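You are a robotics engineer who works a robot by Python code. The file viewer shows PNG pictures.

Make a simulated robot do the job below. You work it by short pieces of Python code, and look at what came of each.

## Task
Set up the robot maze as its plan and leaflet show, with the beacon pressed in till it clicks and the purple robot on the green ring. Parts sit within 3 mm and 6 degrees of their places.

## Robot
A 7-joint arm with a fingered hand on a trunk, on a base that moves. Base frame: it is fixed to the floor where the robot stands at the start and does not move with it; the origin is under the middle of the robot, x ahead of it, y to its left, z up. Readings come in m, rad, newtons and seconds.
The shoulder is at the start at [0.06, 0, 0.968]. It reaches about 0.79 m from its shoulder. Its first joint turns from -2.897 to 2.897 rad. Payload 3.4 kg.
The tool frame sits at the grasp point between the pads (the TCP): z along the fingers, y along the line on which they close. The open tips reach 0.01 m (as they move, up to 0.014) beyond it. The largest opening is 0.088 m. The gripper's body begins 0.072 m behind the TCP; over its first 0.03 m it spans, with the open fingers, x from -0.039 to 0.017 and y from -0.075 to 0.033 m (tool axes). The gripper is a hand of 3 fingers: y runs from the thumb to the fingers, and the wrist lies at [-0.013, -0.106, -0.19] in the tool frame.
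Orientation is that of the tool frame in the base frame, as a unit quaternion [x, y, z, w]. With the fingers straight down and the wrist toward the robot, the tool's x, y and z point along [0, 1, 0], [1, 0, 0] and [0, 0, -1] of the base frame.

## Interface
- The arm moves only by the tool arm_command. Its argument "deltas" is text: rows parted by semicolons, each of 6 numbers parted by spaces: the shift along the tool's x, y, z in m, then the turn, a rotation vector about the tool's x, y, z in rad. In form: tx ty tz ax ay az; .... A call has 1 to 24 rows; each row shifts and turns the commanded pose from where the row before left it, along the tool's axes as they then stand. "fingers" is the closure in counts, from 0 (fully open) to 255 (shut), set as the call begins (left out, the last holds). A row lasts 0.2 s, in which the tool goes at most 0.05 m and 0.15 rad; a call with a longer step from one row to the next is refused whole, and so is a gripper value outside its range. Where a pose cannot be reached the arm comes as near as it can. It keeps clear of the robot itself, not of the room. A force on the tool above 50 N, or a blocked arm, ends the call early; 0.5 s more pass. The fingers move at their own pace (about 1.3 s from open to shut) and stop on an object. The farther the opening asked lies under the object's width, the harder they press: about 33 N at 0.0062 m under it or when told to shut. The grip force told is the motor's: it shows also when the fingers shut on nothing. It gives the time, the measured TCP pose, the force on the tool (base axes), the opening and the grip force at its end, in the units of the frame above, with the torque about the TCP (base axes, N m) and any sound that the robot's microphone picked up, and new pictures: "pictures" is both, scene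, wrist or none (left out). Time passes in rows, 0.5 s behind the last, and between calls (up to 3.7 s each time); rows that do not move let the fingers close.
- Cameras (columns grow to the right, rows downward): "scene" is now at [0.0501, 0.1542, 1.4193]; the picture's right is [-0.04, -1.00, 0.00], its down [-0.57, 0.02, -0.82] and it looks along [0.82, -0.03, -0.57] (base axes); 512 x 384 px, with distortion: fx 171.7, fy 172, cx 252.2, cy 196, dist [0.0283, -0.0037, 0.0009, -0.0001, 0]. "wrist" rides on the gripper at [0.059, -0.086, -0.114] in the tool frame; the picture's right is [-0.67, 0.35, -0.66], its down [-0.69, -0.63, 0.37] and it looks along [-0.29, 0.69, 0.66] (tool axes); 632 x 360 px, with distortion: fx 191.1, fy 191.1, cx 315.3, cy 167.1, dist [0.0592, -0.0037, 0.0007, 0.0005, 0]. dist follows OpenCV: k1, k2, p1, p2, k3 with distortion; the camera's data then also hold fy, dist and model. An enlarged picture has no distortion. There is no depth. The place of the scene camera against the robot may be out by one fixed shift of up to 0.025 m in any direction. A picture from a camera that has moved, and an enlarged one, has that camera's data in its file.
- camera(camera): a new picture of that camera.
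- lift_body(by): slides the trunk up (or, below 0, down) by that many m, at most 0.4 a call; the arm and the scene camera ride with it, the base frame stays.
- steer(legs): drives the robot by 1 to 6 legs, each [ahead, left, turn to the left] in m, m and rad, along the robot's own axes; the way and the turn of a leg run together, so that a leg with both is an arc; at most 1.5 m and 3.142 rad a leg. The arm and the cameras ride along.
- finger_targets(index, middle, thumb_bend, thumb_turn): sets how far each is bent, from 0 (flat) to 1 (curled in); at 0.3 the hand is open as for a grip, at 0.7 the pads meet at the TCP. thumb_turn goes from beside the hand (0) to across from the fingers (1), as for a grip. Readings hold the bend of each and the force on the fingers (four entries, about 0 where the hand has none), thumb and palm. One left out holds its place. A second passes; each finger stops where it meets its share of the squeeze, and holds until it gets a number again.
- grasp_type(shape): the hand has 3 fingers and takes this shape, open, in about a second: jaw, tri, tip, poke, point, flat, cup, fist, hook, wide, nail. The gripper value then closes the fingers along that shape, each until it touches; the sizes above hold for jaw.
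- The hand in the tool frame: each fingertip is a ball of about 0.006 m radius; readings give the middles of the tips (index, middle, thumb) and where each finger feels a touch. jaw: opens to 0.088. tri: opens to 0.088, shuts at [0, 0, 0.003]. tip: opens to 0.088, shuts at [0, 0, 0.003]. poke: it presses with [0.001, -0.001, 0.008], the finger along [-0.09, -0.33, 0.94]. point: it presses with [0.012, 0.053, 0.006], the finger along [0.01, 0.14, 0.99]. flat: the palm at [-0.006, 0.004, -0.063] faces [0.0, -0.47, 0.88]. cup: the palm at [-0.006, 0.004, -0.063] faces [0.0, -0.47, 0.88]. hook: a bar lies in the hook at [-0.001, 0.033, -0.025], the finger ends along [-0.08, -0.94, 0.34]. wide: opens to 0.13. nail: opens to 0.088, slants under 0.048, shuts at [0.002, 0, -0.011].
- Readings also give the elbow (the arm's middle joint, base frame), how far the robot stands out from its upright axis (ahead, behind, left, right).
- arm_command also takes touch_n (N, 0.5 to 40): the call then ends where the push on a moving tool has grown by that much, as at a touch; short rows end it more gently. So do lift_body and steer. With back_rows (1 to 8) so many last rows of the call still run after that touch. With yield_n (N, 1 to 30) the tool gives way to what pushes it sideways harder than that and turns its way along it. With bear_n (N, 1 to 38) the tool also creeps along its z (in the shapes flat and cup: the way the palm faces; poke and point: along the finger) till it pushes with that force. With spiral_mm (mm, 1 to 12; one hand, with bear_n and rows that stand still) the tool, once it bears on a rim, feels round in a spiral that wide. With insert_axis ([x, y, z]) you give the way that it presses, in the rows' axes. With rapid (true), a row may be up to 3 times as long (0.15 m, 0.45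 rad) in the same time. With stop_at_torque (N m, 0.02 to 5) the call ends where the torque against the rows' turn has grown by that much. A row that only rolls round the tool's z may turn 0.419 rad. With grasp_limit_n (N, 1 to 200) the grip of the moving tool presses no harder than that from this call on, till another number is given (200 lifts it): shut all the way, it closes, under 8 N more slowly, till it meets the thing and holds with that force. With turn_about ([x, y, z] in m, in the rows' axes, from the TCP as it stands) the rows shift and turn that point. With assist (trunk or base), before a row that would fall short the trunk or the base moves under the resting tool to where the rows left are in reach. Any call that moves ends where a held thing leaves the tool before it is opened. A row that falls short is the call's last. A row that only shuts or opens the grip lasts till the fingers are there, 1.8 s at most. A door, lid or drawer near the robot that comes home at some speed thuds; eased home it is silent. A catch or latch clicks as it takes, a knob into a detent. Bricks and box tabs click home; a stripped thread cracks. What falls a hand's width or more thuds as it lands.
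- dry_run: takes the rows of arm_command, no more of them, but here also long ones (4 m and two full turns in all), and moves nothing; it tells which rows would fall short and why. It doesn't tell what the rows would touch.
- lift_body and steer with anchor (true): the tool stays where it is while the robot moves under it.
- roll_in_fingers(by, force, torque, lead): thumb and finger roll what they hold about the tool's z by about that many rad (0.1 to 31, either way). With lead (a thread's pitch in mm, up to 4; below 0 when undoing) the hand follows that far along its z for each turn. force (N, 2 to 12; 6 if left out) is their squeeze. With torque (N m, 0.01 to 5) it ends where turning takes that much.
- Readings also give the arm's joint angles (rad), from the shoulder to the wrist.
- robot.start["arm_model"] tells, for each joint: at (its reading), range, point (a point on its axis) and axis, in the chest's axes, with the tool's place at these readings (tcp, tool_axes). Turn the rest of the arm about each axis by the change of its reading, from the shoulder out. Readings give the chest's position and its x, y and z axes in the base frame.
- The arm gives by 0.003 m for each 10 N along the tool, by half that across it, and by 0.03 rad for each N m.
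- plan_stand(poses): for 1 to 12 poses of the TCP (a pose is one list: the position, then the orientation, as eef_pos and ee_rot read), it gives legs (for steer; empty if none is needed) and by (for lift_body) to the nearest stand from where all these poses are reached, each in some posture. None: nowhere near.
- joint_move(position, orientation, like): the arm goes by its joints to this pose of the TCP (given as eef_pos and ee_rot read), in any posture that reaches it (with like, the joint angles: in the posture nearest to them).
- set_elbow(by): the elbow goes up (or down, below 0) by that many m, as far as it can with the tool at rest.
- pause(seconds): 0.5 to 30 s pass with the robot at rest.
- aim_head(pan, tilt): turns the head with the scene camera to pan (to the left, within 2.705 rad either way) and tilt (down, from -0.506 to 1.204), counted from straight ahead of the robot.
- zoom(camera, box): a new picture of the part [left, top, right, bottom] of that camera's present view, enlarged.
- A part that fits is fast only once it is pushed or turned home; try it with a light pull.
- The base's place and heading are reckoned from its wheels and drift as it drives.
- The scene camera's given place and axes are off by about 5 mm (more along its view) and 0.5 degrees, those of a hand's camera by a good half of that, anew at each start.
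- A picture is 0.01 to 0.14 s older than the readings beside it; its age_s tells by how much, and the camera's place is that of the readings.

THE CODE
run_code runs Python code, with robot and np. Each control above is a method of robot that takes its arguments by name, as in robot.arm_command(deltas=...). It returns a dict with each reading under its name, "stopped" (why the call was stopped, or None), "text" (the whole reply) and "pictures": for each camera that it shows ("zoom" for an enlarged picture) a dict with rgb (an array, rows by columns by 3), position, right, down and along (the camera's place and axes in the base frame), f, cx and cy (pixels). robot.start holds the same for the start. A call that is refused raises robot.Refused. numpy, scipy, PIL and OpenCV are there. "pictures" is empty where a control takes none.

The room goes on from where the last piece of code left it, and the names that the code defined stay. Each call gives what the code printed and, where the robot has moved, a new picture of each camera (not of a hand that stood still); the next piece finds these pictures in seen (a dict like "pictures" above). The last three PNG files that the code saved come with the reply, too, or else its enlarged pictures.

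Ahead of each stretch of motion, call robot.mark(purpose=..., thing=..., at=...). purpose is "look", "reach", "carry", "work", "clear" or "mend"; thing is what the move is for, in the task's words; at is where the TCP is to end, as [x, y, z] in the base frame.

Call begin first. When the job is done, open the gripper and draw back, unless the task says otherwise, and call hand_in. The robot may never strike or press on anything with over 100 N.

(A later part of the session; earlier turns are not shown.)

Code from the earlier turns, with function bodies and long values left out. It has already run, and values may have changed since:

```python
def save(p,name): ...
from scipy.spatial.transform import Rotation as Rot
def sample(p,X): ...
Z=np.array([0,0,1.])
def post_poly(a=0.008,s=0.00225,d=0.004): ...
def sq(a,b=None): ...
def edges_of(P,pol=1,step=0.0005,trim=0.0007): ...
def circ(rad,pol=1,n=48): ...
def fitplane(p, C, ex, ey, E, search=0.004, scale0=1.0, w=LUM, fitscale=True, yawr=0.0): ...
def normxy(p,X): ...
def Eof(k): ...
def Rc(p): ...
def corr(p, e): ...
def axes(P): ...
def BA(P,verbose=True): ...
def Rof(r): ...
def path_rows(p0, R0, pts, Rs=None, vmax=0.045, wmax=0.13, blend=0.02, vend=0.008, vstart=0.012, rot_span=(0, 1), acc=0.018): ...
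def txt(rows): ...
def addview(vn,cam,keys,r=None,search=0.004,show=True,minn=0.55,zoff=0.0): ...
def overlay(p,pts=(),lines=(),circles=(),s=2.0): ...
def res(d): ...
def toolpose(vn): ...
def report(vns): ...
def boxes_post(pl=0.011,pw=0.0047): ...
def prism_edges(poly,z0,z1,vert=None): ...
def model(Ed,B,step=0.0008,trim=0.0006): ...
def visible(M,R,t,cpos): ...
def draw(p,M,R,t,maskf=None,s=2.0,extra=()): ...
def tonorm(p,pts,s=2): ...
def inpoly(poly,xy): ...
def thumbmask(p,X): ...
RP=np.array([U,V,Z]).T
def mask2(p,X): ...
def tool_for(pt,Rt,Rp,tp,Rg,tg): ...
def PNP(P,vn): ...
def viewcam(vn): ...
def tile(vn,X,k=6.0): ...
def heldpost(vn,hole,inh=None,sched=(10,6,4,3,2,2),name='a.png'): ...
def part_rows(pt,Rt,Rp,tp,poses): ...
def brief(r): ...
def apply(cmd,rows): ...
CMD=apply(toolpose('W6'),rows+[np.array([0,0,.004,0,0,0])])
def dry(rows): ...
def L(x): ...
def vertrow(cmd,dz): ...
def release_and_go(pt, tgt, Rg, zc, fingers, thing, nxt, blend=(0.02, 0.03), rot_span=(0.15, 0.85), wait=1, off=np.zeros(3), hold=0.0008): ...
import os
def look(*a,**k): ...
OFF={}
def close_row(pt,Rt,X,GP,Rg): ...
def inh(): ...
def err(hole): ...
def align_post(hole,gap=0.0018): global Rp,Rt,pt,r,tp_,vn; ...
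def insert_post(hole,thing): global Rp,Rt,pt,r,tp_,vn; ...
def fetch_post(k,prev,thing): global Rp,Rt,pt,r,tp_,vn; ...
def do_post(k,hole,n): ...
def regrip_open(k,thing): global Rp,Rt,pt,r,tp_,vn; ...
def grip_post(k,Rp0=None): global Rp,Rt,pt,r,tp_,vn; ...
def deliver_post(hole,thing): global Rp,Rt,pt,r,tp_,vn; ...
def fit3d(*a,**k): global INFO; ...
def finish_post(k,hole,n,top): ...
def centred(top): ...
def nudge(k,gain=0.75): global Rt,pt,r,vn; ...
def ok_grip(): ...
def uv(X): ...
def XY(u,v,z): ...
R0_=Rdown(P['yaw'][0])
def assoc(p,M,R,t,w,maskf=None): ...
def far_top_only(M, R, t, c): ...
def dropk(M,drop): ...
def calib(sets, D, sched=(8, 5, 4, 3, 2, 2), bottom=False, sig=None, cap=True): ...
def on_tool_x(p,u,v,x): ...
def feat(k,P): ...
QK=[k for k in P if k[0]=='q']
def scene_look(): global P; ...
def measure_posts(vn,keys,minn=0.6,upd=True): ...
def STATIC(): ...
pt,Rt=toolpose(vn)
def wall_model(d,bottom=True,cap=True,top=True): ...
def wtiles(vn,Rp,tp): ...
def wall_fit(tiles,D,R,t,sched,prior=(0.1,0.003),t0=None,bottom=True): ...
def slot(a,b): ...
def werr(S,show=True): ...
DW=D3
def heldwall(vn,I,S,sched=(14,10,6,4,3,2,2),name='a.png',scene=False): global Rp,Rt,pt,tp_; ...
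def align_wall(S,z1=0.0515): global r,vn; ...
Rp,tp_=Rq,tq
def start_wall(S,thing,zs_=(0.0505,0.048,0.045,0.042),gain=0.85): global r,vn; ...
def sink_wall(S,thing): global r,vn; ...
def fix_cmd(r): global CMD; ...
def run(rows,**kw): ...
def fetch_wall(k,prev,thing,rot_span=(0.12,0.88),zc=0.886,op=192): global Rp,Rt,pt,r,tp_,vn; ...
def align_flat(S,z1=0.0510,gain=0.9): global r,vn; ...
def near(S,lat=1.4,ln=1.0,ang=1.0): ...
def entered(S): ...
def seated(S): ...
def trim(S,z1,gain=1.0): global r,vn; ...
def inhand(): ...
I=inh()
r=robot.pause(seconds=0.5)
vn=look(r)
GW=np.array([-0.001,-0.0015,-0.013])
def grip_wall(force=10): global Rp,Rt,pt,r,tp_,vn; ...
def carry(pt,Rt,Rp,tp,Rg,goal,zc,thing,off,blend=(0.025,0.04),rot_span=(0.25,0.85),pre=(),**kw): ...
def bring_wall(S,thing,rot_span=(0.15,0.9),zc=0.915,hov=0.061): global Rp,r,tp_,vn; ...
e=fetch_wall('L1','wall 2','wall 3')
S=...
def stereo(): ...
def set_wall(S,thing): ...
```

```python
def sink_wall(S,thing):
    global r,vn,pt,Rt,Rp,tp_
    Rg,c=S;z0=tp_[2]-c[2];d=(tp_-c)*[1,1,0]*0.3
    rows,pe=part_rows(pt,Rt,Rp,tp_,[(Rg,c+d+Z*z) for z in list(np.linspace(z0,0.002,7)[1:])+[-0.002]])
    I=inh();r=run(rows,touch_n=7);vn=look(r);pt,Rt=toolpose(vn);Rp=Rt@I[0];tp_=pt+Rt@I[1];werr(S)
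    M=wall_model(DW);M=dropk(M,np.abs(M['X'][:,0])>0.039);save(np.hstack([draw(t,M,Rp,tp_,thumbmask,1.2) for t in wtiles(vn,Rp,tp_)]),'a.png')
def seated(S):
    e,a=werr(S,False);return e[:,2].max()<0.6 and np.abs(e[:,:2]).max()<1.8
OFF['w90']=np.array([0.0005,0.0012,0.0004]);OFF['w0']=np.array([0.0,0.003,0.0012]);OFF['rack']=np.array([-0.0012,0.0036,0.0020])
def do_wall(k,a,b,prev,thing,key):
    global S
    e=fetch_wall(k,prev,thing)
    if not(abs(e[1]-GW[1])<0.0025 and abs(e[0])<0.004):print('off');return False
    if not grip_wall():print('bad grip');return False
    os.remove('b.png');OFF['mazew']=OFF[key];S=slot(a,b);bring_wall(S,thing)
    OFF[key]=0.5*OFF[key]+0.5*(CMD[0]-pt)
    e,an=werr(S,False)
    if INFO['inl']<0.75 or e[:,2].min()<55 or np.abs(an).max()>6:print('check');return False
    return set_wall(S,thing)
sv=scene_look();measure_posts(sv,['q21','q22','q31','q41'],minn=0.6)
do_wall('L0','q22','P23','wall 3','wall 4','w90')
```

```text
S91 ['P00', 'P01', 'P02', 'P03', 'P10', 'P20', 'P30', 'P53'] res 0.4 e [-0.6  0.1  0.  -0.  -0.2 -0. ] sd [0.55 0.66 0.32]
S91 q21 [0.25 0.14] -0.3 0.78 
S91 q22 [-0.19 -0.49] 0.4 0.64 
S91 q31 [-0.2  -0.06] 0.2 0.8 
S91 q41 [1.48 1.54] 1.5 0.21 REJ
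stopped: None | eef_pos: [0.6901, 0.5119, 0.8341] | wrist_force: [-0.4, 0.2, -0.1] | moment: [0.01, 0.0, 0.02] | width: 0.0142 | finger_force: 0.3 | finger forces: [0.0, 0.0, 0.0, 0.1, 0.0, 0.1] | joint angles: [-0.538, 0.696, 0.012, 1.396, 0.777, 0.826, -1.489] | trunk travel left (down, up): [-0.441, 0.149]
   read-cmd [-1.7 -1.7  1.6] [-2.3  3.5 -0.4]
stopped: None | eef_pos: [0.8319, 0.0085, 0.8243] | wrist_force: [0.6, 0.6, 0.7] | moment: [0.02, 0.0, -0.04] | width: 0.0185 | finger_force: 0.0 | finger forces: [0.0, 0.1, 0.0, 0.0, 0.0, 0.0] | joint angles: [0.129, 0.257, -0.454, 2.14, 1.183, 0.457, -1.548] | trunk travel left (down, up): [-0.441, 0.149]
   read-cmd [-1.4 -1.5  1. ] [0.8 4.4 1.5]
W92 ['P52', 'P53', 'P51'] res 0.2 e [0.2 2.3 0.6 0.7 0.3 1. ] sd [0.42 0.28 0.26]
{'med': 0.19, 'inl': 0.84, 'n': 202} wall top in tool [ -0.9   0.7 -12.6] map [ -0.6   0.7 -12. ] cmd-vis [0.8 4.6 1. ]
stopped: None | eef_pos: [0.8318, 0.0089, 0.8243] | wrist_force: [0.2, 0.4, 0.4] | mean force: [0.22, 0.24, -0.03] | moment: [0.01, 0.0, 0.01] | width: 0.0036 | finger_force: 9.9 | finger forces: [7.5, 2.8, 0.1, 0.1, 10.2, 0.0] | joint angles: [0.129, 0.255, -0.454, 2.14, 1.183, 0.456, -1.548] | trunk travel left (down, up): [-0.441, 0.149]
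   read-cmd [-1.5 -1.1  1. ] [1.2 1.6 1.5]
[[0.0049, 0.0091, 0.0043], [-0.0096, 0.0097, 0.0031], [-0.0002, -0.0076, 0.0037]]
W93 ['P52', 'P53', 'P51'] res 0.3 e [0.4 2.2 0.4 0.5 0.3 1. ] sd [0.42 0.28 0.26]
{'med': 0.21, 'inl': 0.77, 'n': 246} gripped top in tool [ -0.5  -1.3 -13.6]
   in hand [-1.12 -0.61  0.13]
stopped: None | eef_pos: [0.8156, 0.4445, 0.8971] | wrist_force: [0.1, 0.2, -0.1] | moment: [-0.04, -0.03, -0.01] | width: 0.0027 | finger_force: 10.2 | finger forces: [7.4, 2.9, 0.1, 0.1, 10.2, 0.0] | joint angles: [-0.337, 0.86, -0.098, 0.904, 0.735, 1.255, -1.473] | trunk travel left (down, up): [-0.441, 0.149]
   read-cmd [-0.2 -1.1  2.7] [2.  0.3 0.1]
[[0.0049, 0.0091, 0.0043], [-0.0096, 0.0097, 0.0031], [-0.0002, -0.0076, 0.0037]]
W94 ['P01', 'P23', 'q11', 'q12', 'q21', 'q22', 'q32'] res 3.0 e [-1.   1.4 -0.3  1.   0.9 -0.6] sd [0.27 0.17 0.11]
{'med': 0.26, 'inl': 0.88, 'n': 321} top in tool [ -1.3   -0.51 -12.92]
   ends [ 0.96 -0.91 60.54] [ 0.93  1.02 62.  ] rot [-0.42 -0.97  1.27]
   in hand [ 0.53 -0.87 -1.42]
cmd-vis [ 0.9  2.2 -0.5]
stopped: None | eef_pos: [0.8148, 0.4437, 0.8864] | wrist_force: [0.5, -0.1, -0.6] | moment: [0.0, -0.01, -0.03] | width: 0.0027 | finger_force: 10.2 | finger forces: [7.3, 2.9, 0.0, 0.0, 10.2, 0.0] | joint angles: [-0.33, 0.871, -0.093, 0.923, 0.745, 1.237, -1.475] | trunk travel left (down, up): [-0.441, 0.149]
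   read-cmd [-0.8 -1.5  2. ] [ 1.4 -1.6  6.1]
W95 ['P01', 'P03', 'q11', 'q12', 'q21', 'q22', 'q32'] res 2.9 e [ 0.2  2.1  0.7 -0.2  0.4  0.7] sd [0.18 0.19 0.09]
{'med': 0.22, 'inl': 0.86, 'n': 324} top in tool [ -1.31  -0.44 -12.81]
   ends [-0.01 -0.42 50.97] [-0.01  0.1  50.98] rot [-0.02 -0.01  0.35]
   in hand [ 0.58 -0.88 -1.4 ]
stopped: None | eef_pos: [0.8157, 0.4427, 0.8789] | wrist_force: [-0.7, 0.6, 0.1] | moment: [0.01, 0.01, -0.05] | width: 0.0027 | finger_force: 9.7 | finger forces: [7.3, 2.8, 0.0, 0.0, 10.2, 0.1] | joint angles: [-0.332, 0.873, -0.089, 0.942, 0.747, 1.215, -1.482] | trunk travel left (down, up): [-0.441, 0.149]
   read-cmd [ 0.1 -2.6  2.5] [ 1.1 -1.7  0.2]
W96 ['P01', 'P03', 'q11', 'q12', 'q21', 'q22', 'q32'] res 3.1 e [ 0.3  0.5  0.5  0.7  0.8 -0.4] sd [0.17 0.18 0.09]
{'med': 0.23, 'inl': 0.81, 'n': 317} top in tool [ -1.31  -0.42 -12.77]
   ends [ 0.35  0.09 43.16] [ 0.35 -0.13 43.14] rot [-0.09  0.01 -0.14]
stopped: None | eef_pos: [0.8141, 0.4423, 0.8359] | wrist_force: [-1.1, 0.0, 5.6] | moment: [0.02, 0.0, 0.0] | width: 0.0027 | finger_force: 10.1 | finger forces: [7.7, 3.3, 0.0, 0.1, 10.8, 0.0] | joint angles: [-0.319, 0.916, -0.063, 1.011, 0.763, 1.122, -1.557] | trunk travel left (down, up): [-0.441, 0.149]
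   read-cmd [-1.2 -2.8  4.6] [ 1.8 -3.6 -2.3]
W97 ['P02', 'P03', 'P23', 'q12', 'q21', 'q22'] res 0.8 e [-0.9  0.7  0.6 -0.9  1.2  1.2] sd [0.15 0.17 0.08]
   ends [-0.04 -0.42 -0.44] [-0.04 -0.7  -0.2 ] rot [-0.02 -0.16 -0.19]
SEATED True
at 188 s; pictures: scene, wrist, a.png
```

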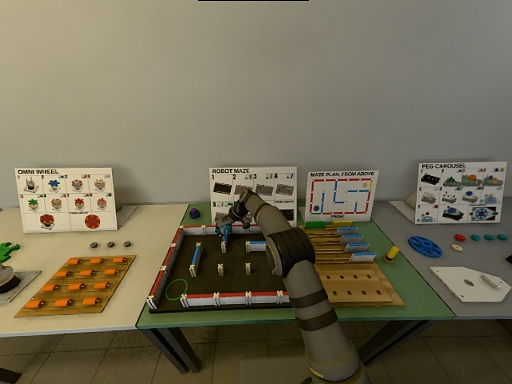

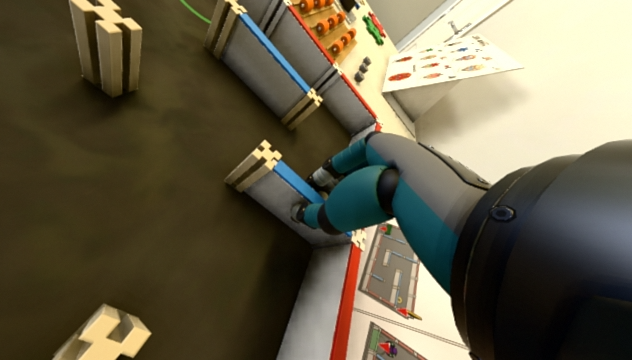

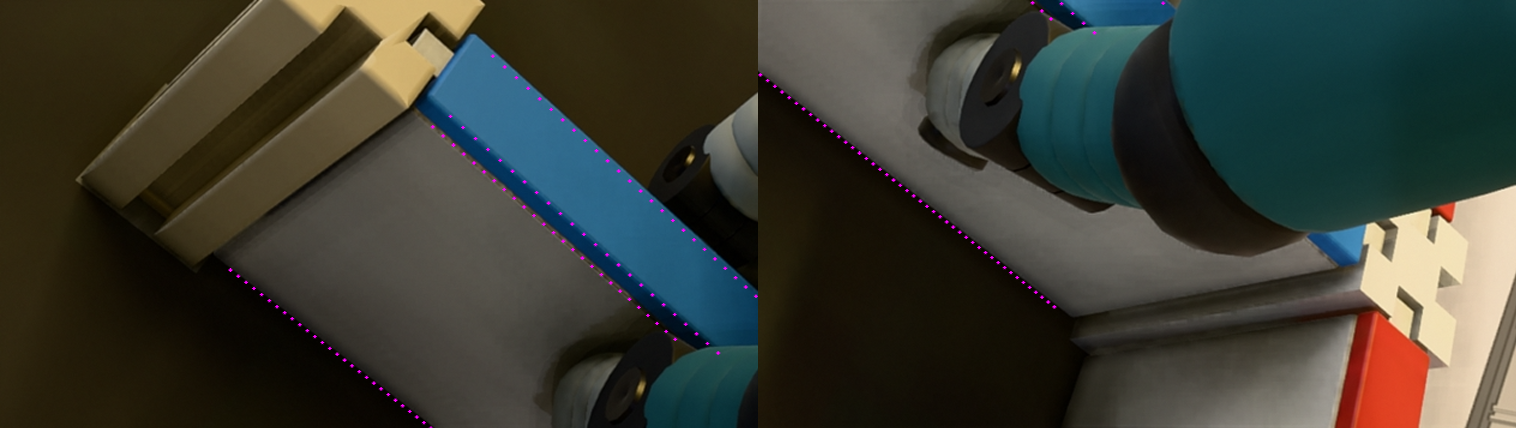

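```python
def grip_ok():return r['finger forces'][0]>0.8 and r['finger forces'][1]>0.8 and 0.001<r['width']<0.012
def do_wall(k,a,b,prev,thing,key):
    global S
    e=fetch_wall(k,prev,thing,op=188)
    sv=scene_look();measure_posts(sv,QK,minn=0.6)
    if not(abs(e[1]-GW[1])<0.0028 and abs(e[0])<0.004):print('off');return False
    grip_wall()
    if not grip_ok():print('bad grip');return False
    return finish_wall(a,b,thing,key)
def finish_wall(a,b,thing,key):
    global S
    if os.path.exists('b.png'):os.remove('b.png')
    OFF['mazew']=OFF[key];S=slot(a,b);bring_wall(S,thing)
    OFF[key]=0.5*OFF[key]+0.5*(CMD[0]-pt)
    e,an=werr(S,False)
    if INFO['inl']<0.75 or e[:,2].min()<55 or np.abs(an).max()>6:print('check');return False
    return set_wall(S,thing)
OFF['rack']=np.array([0.0,0.004,0.0016])
do_wall('R3','P10','q11','wall 4','wall 5','w90')
```

```text
stopped: None | eef_pos: [0.8147, 0.4427, 0.8339] | wrist_force: [-0.4, 0.5, 0.1] | moment: [0.02, 0.0, 0.01] | width: 0.0126 | finger_force: 0.1 | finger forces: [0.0, 0.1, 0.0, 0.0, 0.0, 0.0] | joint angles: [-0.318, 0.918, -0.063, 1.012, 0.761, 1.124, -1.557] | trunk travel left (down, up): [-0.441, 0.149]
   read-cmd [-0.6 -2.4 -0.2] [-0.4 -1.9 -2.3]
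stopped: None | eef_pos: [1.0013, -0.0791, 0.8248] | wrist_force: [0.0, 0.7, 0.3] | moment: [0.02, 0.04, 0.0] | width: 0.0217 | finger_force: 0.1 | finger forces: [0.0, 0.0, 0.1, 0.0, 0.0, 0.0] | joint angles: [0.374, 0.932, -0.464, 1.096, 1.031, 0.826, -1.164] | trunk travel left (down, up): [-0.441, 0.149]
   read-cmd [ 1.  -2.   1.9] [0.  0.  3.1]
NO FEATURES
{'med': 0.21, 'inl': 0.64, 'n': 203} wall top in tool [  0.3  -4.1 -13.8] map [ -0.8  -3.4 -14.3] cmd-vis [-1.8  3.6  2.9]
S99 ['P00', 'P01', 'P02', 'P03', 'P10', 'P20', 'P30', 'P40', 'P43', 'P50', 'P51', 'P52', 'P53'] res 0.9 e [-0.5  0.   0.2  0.  -0.1  0.1] sd [0.5  0.52 0.23]
S99 q11 [ 0.27 -0.34] 0.1 0.84 
S99 q12 [ 0.01 -0.18] 2.3 0.88 
S99 q21 [0.26 0.12] -0.4 0.79 
S99 q22 [-0.   -0.42] -0.5 0.72 
S99 q31 [-0.25 -0.04] -0.0 0.84 
S99 q32 [-0.34  0.23] -0.2 0.78 
S99 q41 [-0.23  0.11] 0.2 0.9 
S99 q42 [ 0.08 -0.01] -0.4 0.8 
stopped: None | eef_pos: [1.0012, -0.0792, 0.8246] | wrist_force: [1.1, 0.7, 0.8] | mean force: [-0.13, -0.01, -0.03] | moment: [0.02, 0.02, 0.0] | width: 0.0064 | finger_force: 10.2 | finger forces: [4.8, 3.8, 0.0, 0.1, 8.5, 0.0] | joint angles: [0.374, 0.932, -0.464, 1.096, 1.031, 0.826, -1.164] | trunk travel left (down, up): [-0.441, 0.149]
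   read-cmd [ 0.9 -2.1  1.7] [-1.6  1.2  3.1]
[[0.0041, 0.0075, 0.0033], [-0.01, 0.0081, 0.0042], [0.0009, -0.0103, 0.0025]]
NO FEATURES
{'med': 0.26, 'inl': 0.8, 'n': 283} gripped top in tool [  0.3  -2.6 -14.2]
   in hand [ 1.48 -0.03  1.42]
stopped: None | eef_pos: [0.5979, 0.4856, 0.8953] | wrist_force: [-0.1, 0.1, -0.4] | moment: [-0.02, 0.01, -0.03] | width: 0.0054 | finger_force: 9.7 | finger forces: [5.1, 3.8, 0.0, 0.0, 8.7, 0.1] | joint angles: [-0.641, 0.318, 0.047, 1.758, 0.719, 0.757, -1.339] | trunk travel left (down, up): [-0.441, 0.149]
   read-cmd [ 1.1 -1.2  2. ] [-0. -0.  3.]
[[0.0042, 0.0081, 0.0037], [-0.0094, 0.0067, 0.0021], [0.0009, -0.0103, 0.0025]]
W101 ['P00', 'P03', 'P10', 'P13', 'P20', 'q12'] res 0.8 e [ 1.2  1.1 -1.1 -0.   0.9 -0.3] sd [0.22 0.21 0.09]
{'med': 0.39, 'inl': 0.7, 'n': 376} top in tool [-0.67 -2.52 -8.23]
   ends [ 1.68  0.21 54.95] [ 1.44 -6.2  54.89] rot [-2.21  0.12 -4.23]
   in hand [2.32 0.2  4.36]
cmd-vis [-0.1  1.8  0.1]
check
at 201 s; pictures: scene, wrist, a.png
```

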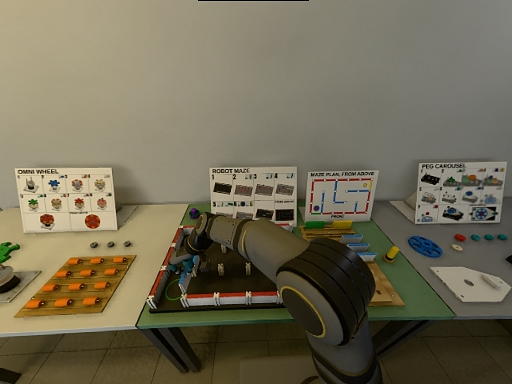

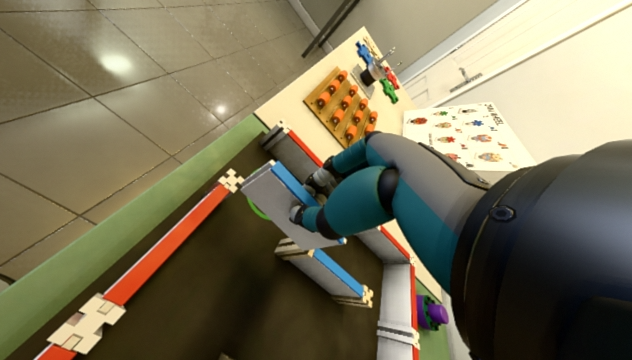

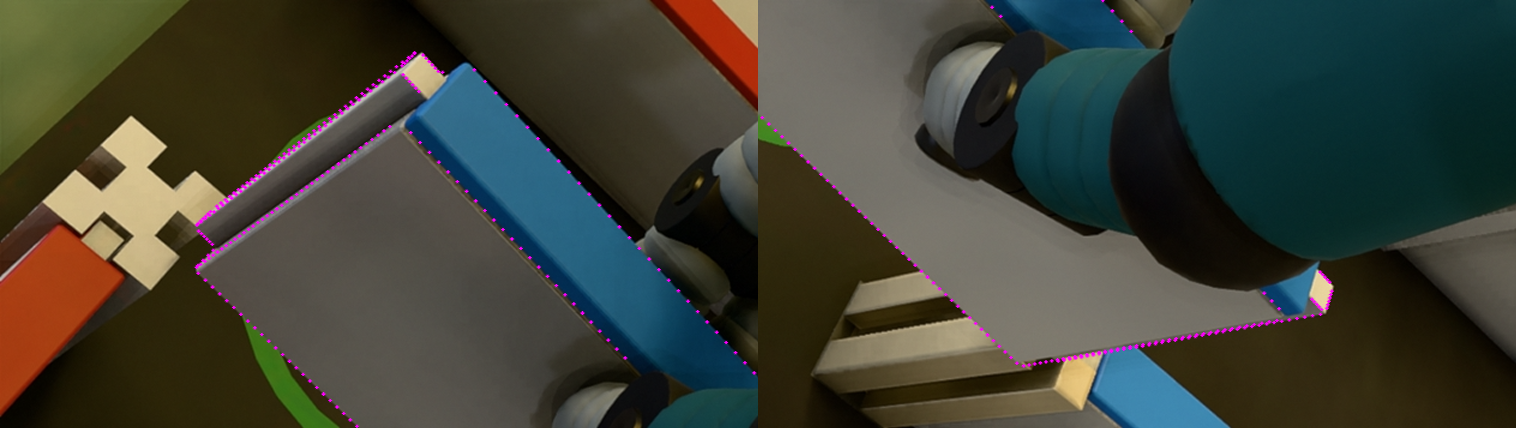

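```python
heldwall(vn,inh(),S,sched=(10,8,6,4,3,2,2),name=None);heldwall(vn,inh(),S,sched=(6,4,3,2,2),name=None);inhand()
sv=stereo()
tl=wtiles(vn,Rp,tp_);M=wall_model(DW);M=dropk(M,far_top_only(M,Rp,tp_,tl[0]['position']))
save(np.vstack([draw(t,M,Rp,tp_,thumbmask,2) for t in tl]),'a.png')
save(draw(tile(sv,tp_+0.025*Z),M,Rp,tp_,None,6)[700:1700,1000:2100],'b.png')
```

```text
{'med': 0.25, 'inl': 0.83, 'n': 380} top in tool [-0.59 -2.85 -8.61]
   ends [ 1.22 -0.17 55.66] [ 1.01 -6.16 54.94] rot [-2.04  0.55 -3.95]
{'med': 0.25, 'inl': 0.83, 'n': 380} top in tool [-0.59 -2.85 -8.61]
   ends [ 1.22 -0.17 55.67] [ 1.01 -6.16 54.94] rot [-2.04  0.55 -3.95]
   in hand [2.14 0.63 4.08]
S102 ['P00', 'P01', 'P02', 'P03', 'P10', 'P20', 'P30', 'P53'] res 0.5 e [-0.7  0.1 -0.  -0.  -0.2 -0.1] sd [0.55 0.66 0.32]
stereo minus wrist {'med': 0.3, 'inl': 0.78, 'n': 722} [-0.01 -0.01 -0.  ] [-0.02  0.02 -0.03]
at 201 s; pictures: a.png, b.png
```

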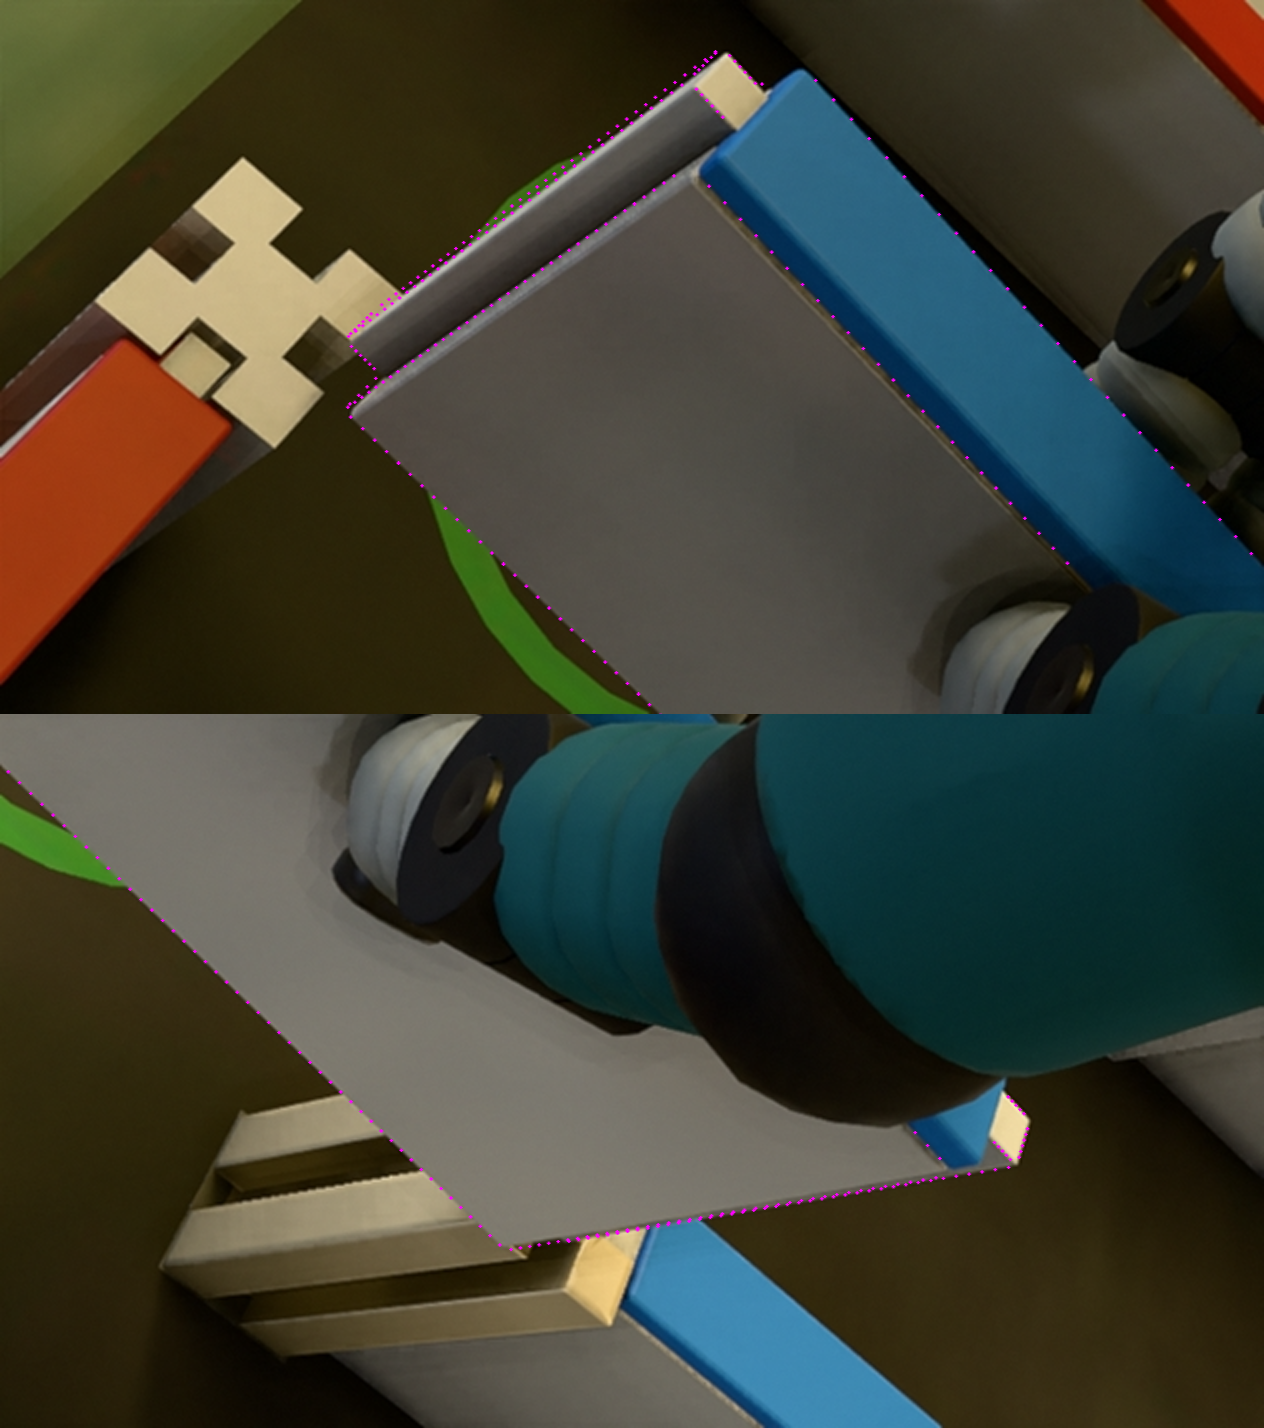

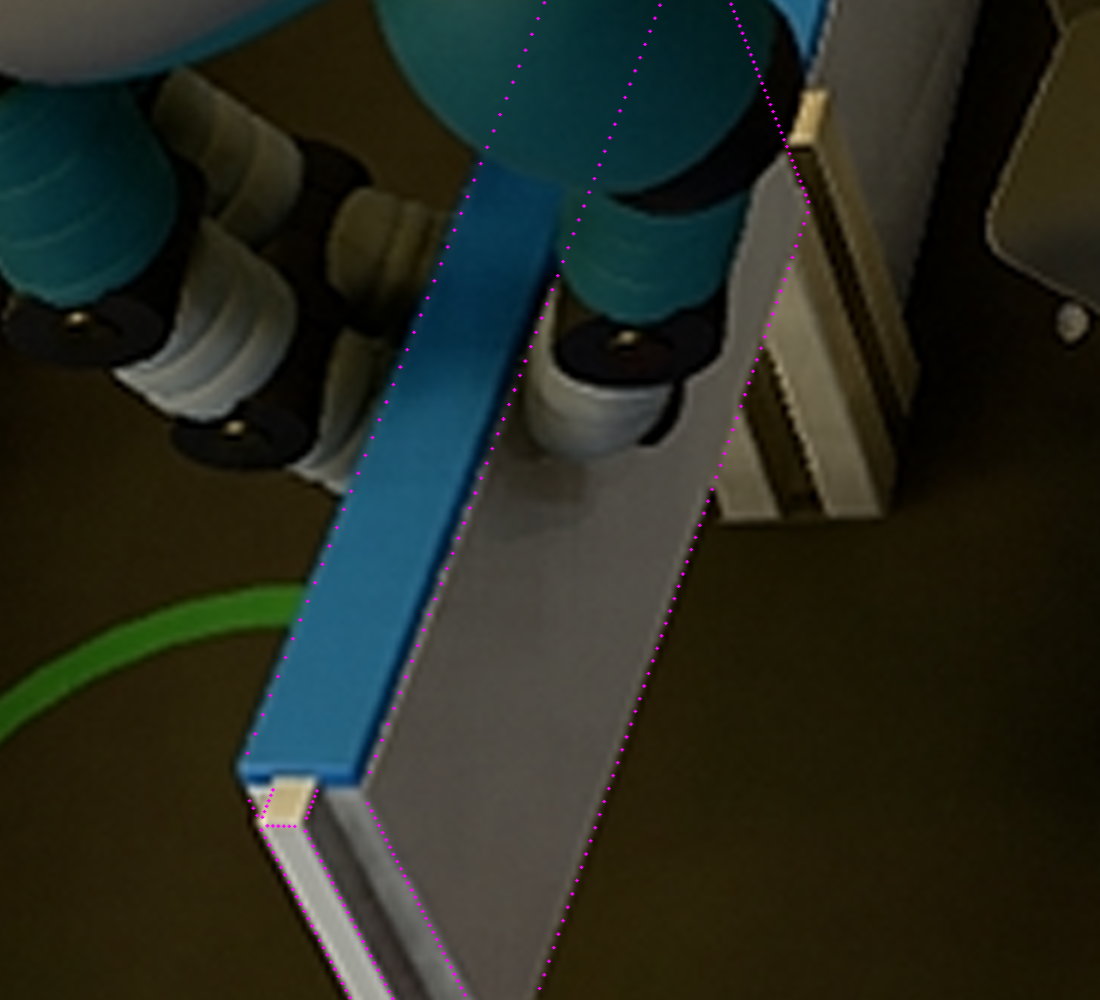

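```python
def amb(M,R,t,c):
    c=R.T@(c-t);X=M['X'];nearend=np.sign(X[:,0])==np.sign(c[0]);nearside=np.sign(X[:,1])==np.sign(c[1])
    return far_top_only(M,R,t,R@c+t)|(nearend&nearside&((M['K']=='tv')|(M['K']=='v')))|(nearend&~nearside&(M['K']=='v'))|(nearend&(M['K']=='bot')&(np.abs(M['T'][:,1])>0.5))|(nearend&(M['K']=='tb')&(np.abs(M['T'][:,1])>0.5))
def wall_fit(tiles,D,R,t,sched,prior=(0.1,0.003),t0=None,bottom=True):
    M=wall_model(D,bottom,cap=CAP);M=dropk(M,amb(M,R,t,tiles[0]['position']))
    return fit3d(tiles,M,R,t,mask2,sched=sched,prior=prior,t0=t0)+(M,)
CAP=True
heldwall(vn,inh(),S,sched=(10,8,6,4,3,2,2));inhand();stereo()
if INFO['inl']>0.78: set_wall(S,'wall 5')
```

```text
{'med': 0.24, 'inl': 0.96, 'n': 289} top in tool [-1.08 -2.55 -8.2 ]
   ends [ 1.6  -0.06 55.35] [ 1.39 -5.9  54.44] rot [-2.19  0.68 -3.85]
   in hand [2.29 0.76 3.98]
S103 ['P00', 'P01', 'P02', 'P03', 'P10', 'P20', 'P30', 'P53'] res 0.5 e [-0.7  0.1 -0.  -0.  -0.2 -0.1] sd [0.55 0.66 0.32]
stereo minus wrist {'med': 0.23, 'inl': 0.8, 'n': 540} [-0.04 -0.12 -0.1 ] [-0.08  0.08 -0.16]
stopped: None | eef_pos: [0.5939, 0.485, 0.8916] | wrist_force: [-0.7, 0.7, -0.2] | moment: [0.01, 0.0, 0.01] | width: 0.0039 | finger_force: 10.2 | finger forces: [4.6, 4.4, 0.0, 0.0, 9.1, 0.0] | joint angles: [-0.602, 0.323, 0.077, 1.777, 0.784, 0.766, -1.468] | trunk travel left (down, up): [-0.441, 0.149]
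   read-cmd [-0.4 -2.5  1.8] [0.5 0.4 0.7]
W104 ['P00', 'P02', 'P03', 'P10', 'P20', 'q12'] res 0.6 e [-0.5  0.3 -0.4 -0.5 -0.1 -0.2] sd [0.21 0.21 0.09]
{'med': 0.22, 'inl': 0.96, 'n': 286} top in tool [-1.   -2.5  -7.89]
   ends [ 0.14 -1.22 50.33] [ 0.1   0.45 52.42] rot [-0.2  -1.38  1.1 ]
   in hand [ 2.49 -0.55  2.68]
stopped: None | eef_pos: [0.595, 0.4856, 0.8907] | wrist_force: [0.0, -0.4, -0.5] | moment: [-0.02, -0.02, -0.01] | width: 0.0039 | finger_force: 10.5 | finger forces: [4.7, 4.4, 0.0, 0.0, 9.1, 0.1] | joint angles: [-0.599, 0.333, 0.075, 1.766, 0.787, 0.777, -1.456] | trunk travel left (down, up): [-0.441, 0.149]
   read-cmd [ 0.1 -2.3  2. ] [-1.2 -5.2  8.1]
W105 ['P00', 'P02', 'P03', 'P10', 'P20', 'q12'] res 0.7 e [ 2.3  2.1  0.4  0.5 -0.4  0.1] sd [0.21 0.22 0.09]
{'med': 0.22, 'inl': 0.95, 'n': 286} top in tool [-1.01 -2.48 -7.88]
   ends [ 0.56 -0.82 49.8 ] [ 0.55  0.05 50.49] rot [-0.2  -0.45  0.58]
   in hand [ 2.49 -0.57  2.68]
NOT IN
at 202 s; pictures: scene, wrist, a.png
```

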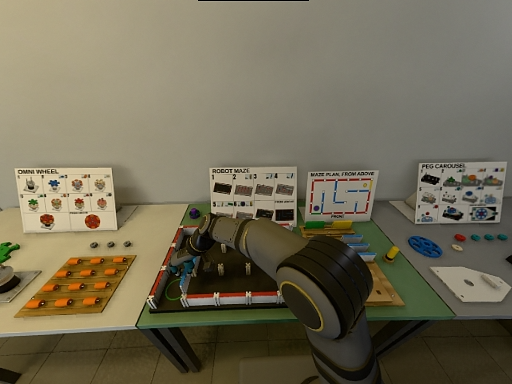

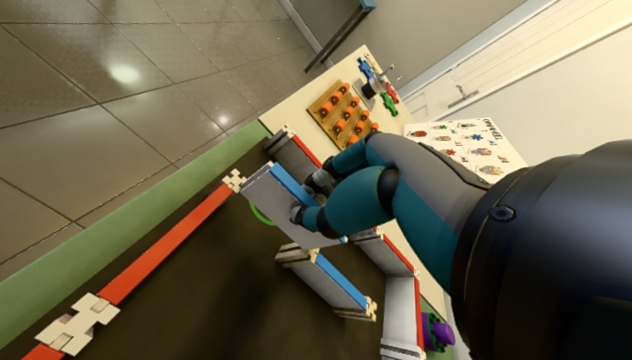

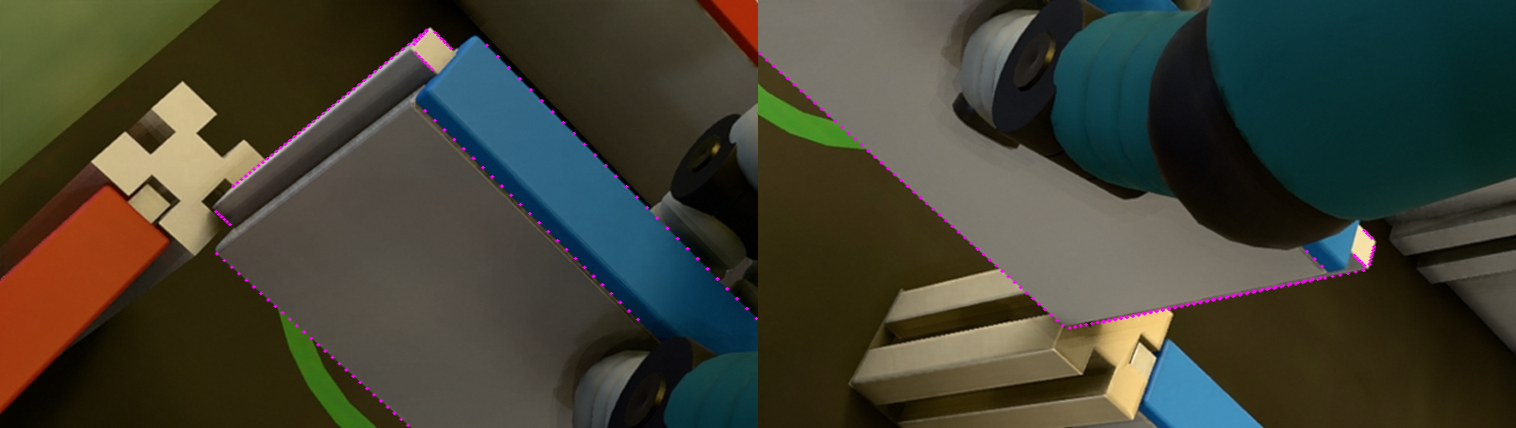

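```python
start_wall(S,'wall 5',zs_=(0.0498,0.048,0.0455,0.043),gain=0.85)
if entered(S):sink_wall(S,'wall 5');print('SEATED',seated(S))
```

```text
stopped: None | eef_pos: [0.593, 0.4853, 0.8829] | wrist_force: [0.8, -0.6, -0.7] | moment: [0.0, -0.02, 0.03] | width: 0.0038 | finger_force: 10.4 | finger forces: [5.2, 4.3, 0.0, 0.0, 9.6, 0.1] | joint angles: [-0.588, 0.34, 0.084, 1.785, 0.815, 0.756, -1.482] | trunk travel left (down, up): [-0.441, 0.149]
   read-cmd [-1.7 -2.8  1.3] [ 4.  -1.1  7. ]
W106 ['P00', 'P02', 'P03', 'P10', 'P20', 'q12'] res 0.8 e [ 3.9  2.  -0.4  1.   0.2  0.3] sd [0.2  0.21 0.08]
{'med': 0.21, 'inl': 0.89, 'n': 280} top in tool [-0.89 -2.51 -7.91]
   ends [-0.4  -0.43 41.97] [-0.41 -0.08 43.2 ] rot [ 0.28 -0.81  0.23]
stopped: None | eef_pos: [0.5938, 0.4847, 0.8415] | wrist_force: [0.1, 0.1, 3.6] | moment: [0.0, 0.01, -0.04] | width: 0.0055 | finger_force: 9.9 | finger forces: [5.5, 4.7, 0.0, 0.1, 10.3, 0.0] | joint angles: [-0.564, 0.431, 0.115, 1.808, 0.873, 0.682, -1.571] | trunk travel left (down, up): [-0.441, 0.149]
   read-cmd [-1.5 -3.8  4.5] [-3.3 -3.6  1.3]
W107 ['P10', 'q11', 'q12'] res 0.4 e [-0.5  0.4  0.   0.5  0.4 -0.7] sd [0.35 0.32 0.28]
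   ends [ 0.02 -0.08 -0.24] [ 0.02 -0.49 -0.26] rot [-0.35  0.01 -0.27]
SEATED True
at 206 s; pictures: scene, wrist, a.png
```

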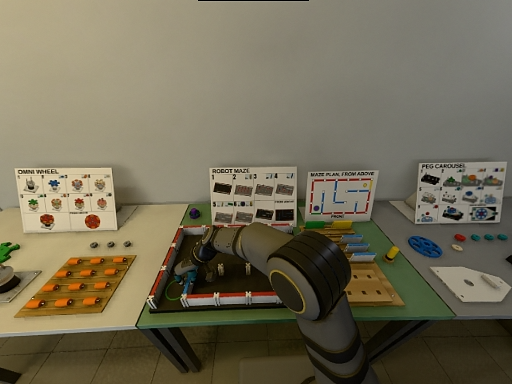

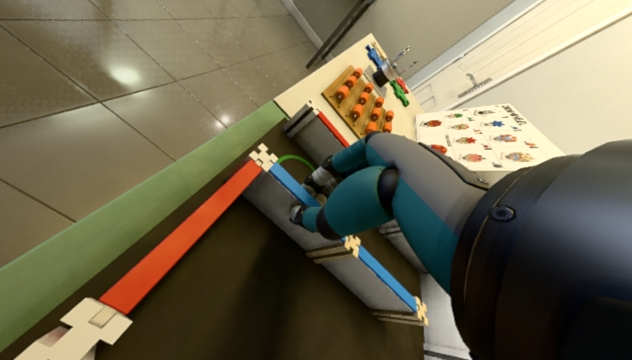

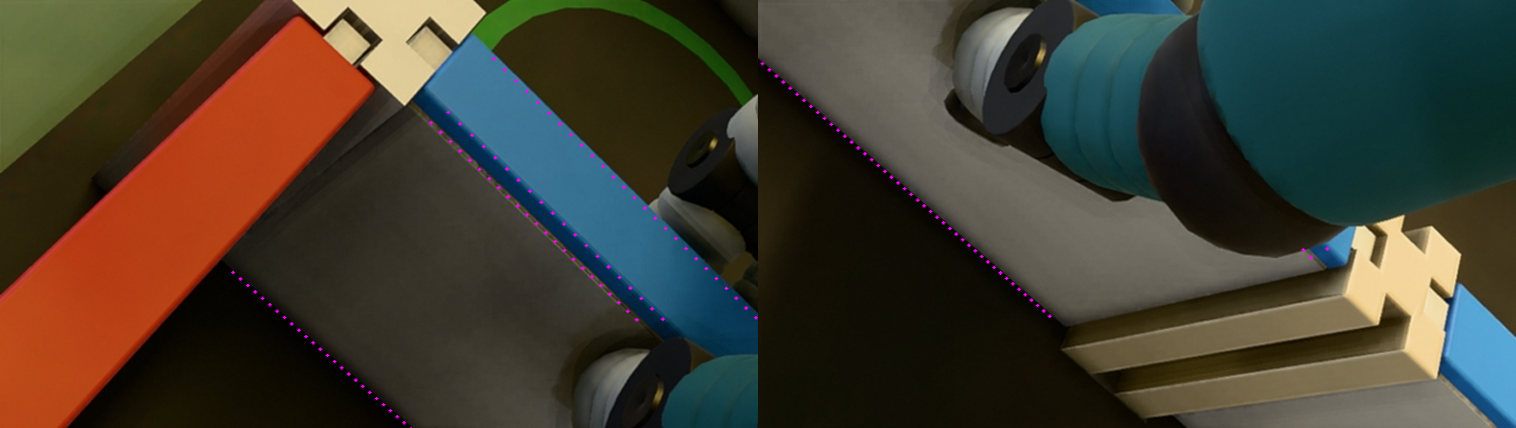

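```python
GW=np.array([-0.001,-0.0006,-0.0135]);OFF['rack']=np.array([-0.001,0.0038,0.002])
def set_wall(S,thing):
    align_wall(S,0.0512);inhand()
    if not near(S,0.9,0.7,1.0) and near(S,3,2,2.5):trim(S,0.0506,0.85);inhand()
    if near(S,0.95,0.8,1.1):
        start_wall(S,thing,zs_=(0.0498,0.048,0.0455,0.043),gain=0.8)
        if entered(S):sink_wall(S,thing);print('SEATED',seated(S));return seated(S)
    print('NOT IN');return False
def bring_wall(S,thing,rot_span=(0.15,0.9),zc=0.915,hov=0.061):
    global r,vn,Rp,tp_
    Rn=Rt@R0_.T@RP;e=Rt.T@(tp_+0.05*Rp[:,2]-pt);Rp=Rn;tp_=pt+Rt@np.array([e[0],-0.0015,e[2]+0.05]);I=inh()
    r=carry(pt,Rt,Rp,tp_,S[0],S[1]+Z*hov,zc,thing,OFF['mazew'],blend=(0.03,0.02),rot_span=rot_span,pre=(0.004,0.008));print(r['fingertips'])
    vn=look(r);heldwall(vn,I,S,sched=(45,35,28,20,14,10),name=None);heldwall(vn,inh(),S,sched=(14,10,6,4,3,2,2));inhand();print('cmd-vis',((CMD[0]-pt)*1000).round(1))
do_wall('R2','q21','q22','wall 5','wall 6','w90')
```

```text
stopped: None | eef_pos: [0.5954, 0.4874, 0.8418] | wrist_force: [0.7, -0.7, 0.8] | moment: [-0.01, -0.01, -0.01] | width: 0.0134 | finger_force: 0.0 | finger forces: [0.0, 0.0, 0.0, 0.1, 0.0, 0.0] | joint angles: [-0.565, 0.433, 0.113, 1.803, 0.869, 0.684, -1.566] | trunk travel left (down, up): [-0.441, 0.149]
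   read-cmd [ 0.1 -1.1  2.7] [-3.7 -1.6  1.3]
stopped: None | eef_pos: [0.9555, -0.0922, 0.8239] | wrist_force: [-0.1, 1.2, -0.3] | moment: [0.01, 0.0, 0.02] | width: 0.0216 | finger_force: 0.1 | finger forces: [0.0, 0.0, 0.0, 0.0, 0.1, 0.0] | joint angles: [0.358, 0.785, -0.49, 1.374, 1.122, 0.791, -1.36] | trunk travel left (down, up): [-0.441, 0.149]
   read-cmd [ 0.3 -2.2  1.1] [ 2.  -4.   3.1]
NO FEATURES
{'med': 0.12, 'inl': 0.62, 'n': 123} wall top in tool [ -0.5  -1.8 -14.7] map [ -2.1  -0.7 -13.6] cmd-vis [-0.8  2.7  2.1]
S109 ['P00', 'P01', 'P02', 'P03', 'P10', 'P20', 'P23', 'P30', 'P40', 'P50', 'P51', 'P52', 'P53'] res 0.9 e [-0.4  0.1  0.1 -0.   0.1  0. ] sd [0.51 0.51 0.24]
S109 q11 [ 0.34 -0.26] 0.4 0.79 
S109 q12 [-0.02 -0.1 ] 2.1 0.8 
S109 q21 [0.26 0.14] -0.2 0.81 
S109 q22 [-0.02 -0.48] 0.6 0.66 
S109 q31 [-0.24 -0.08] -0.4 0.8 
S109 q32 [-0.34  0.22] 0.1 0.68 
S109 q41 [-0.26  0.14] -0.2 0.86 
S109 q42 [0.09 0.12] -0.2 0.81 
stopped: None | eef_pos: [0.9555, -0.0921, 0.8238] | wrist_force: [-0.2, -0.5, 0.5] | mean force: [-0.2, 0.02, 0.08] | moment: [-0.03, 0.02, -0.01] | width: 0.0071 | finger_force: 10.0 | finger forces: [5.7, 3.5, 0.0, 0.0, 9.1, 0.0] | joint angles: [0.358, 0.785, -0.49, 1.374, 1.122, 0.791, -1.361] | trunk travel left (down, up): [-0.441, 0.149]
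   read-cmd [ 0.3 -2.1  1. ] [ 2.  -4.   3.1]
[[0.0053, 0.0092, 0.0026], [-0.009, 0.0085, 0.0027], [0.0005, -0.0092, 0.0023]]
NO FEATURES
{'med': 0.2, 'inl': 0.88, 'n': 206} gripped top in tool [ -1.   -0.7 -15.2]
   in hand [1.56 0.29 1.14]
stopped: None | eef_pos: [0.7185, 0.4159, 0.8955] | wrist_force: [-0.2, 0.1, 0.7] | moment: [0.01, 0.0, 0.01] | width: 0.0052 | finger_force: 10.4 | finger forces: [5.9, 2.9, 0.1, 0.0, 8.9, 0.0] | joint angles: [-0.38, 0.442, -0.031, 1.58, 0.749, 1.005, -1.59] | trunk travel left (down, up): [-0.441, 0.149]
   read-cmd [-0.6 -1.9  3.1] [ 0.3 -2.  -2.5]
[[0.0053, 0.0092, 0.0026], [-0.0091, 0.0089, 0.0037], [0.001, -0.0088, 0.0032]]
W111 ['P00', 'P10', 'P20', 'P23', 'q11', 'q21', 'q31'] res 0.8 e [ 0.3  1.2 -0.3  0.1  1.2  0.2] sd [0.21 0.14 0.07]
{'med': 0.34, 'inl': 0.88, 'n': 282} top in tool [ -1.57  -0.56 -14.26]
   ends [-0.51 -0.   60.74] [-0.6  -3.69 59.27] rot [-2.04  1.01 -2.41]
{'med': 0.2, 'inl': 0.87, 'n': 286} top in tool [ -1.61  -0.52 -14.24]
   ends [-0.51 -0.03 60.76] [-0.6  -3.66 59.21] rot [-2.1   1.07 -2.38]
   in hand [2.13 1.22 2.22]
cmd-vis [0.2 2.8 0.1]
stopped: None | eef_pos: [0.7178, 0.4163, 0.8861] | wrist_force: [-0.5, -0.5, -0.9] | moment: [-0.07, 0.01, -0.03] | width: 0.0052 | finger_force: 10.3 | finger forces: [6.0, 2.9, 0.0, 0.0, 8.9, 0.0] | joint angles: [-0.396, 0.459, -0.066, 1.595, 0.817, 1.016, -1.696] | trunk travel left (down, up): [-0.441, 0.149]
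   read-cmd [-1.  -1.9  2.5] [-3.8  4.5  2.8]
W112 ['P00', 'P10', 'P13', 'P20', 'P23', 'q11', 'q21', 'q31'] res 0.8 e [ 0.5  0.6  1.  -0.3  0.  -0.9] sd [0.17 0.13 0.05]
{'med': 0.21, 'inl': 0.88, 'n': 286} top in tool [ -1.63  -0.53 -14.23]
   ends [-0.72  0.04 52.06] [-0.73  0.32 51.48] rot [-0.19  0.39  0.19]
   in hand [2.11 1.27 2.22]
stopped: None | eef_pos: [0.7179, 0.416, 0.8854] | wrist_force: [0.4, 0.4, -0.8] | moment: [0.02, 0.02, -0.01] | width: 0.0052 | finger_force: 9.6 | finger forces: [6.0, 2.9, 0.0, 0.0, 8.9, 0.0] | joint angles: [-0.391, 0.454, -0.063, 1.607, 0.827, 1.004, -1.714] | trunk travel left (down, up): [-0.441, 0.149]
   read-cmd [-1.4 -2.1  2.9] [ 3.8 -1.   3.4]
W113 ['P00', 'P10', 'P13', 'P20', 'P23', 'q11', 'q21', 'q31'] res 0.9 e [-0.7  1.   2.1  0.4  0.7 -1.2] sd [0.17 0.13 0.05]
{'med': 0.2, 'inl': 0.89, 'n': 286} top in tool [ -1.63  -0.53 -14.23]
   ends [-0.26  0.37 51.12] [-0.26  0.62 51.35] rot [ 0.24 -0.15  0.17]
   in hand [2.11 1.28 2.22]
stopped: None | eef_pos: [0.7181, 0.4161, 0.8756] | wrist_force: [0.2, 0.2, -0.3] | moment: [-0.01, -0.02, -0.03] | width: 0.0073 | finger_force: 10.2 | finger forces: [5.3, 3.6, 0.0, 0.0, 8.8, 0.1] | joint angles: [-0.386, 0.468, -0.056, 1.618, 0.836, 0.99, -1.735] | trunk travel left (down, up): [-0.441, 0.149]
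   read-cmd [-1.5 -1.8  1.4] [ 7.6 -2.1  7.7]
W114 ['P00', 'P10', 'P13', 'P20', 'P23', 'q11', 'q21', 'q31'] res 1.5 e [-0.2  2.6 -0.3  0.8  0.3  0.6] sd [0.17 0.13 0.05]
{'med': 0.21, 'inl': 0.91, 'n': 281} top in tool [ -0.58  -1.23 -15.47]
   ends [ 0.63 -1.   41.65] [ 0.57 -1.07 44.83] rot [ 0.31 -2.1  -0.04]
stopped: None | eef_pos: [0.7198, 0.4167, 0.8319] | wrist_force: [-0.9, 0.0, 3.8] | moment: [-0.02, -0.02, 0.0] | width: 0.0077 | finger_force: 10.2 | finger forces: [5.9, 4.0, 0.1, 0.0, 9.8, 0.0] | joint angles: [-0.367, 0.567, -0.033, 1.614, 0.867, 0.941, -1.785] | trunk travel left (down, up): [-0.441, 0.149]
   read-cmd [-0.4 -2.   2.9] [ 5.7 -4.   1.4]
W115 ['P00', 'P01', 'P02', 'P10', 'P23', 'q11', 'q21', 'q22', 'q31'] res 7.7 e [ 0.6  0.1  1.9 -0.9  0.4  0.2] sd [0.14 0.11 0.06]
   ends [ 0.84  0.55 -0.31] [ 0.84 -0.04  0.01] rot [ 0.03 -0.21 -0.38]
SEATED True
at 224 s; pictures: scene, wrist, a.png
```

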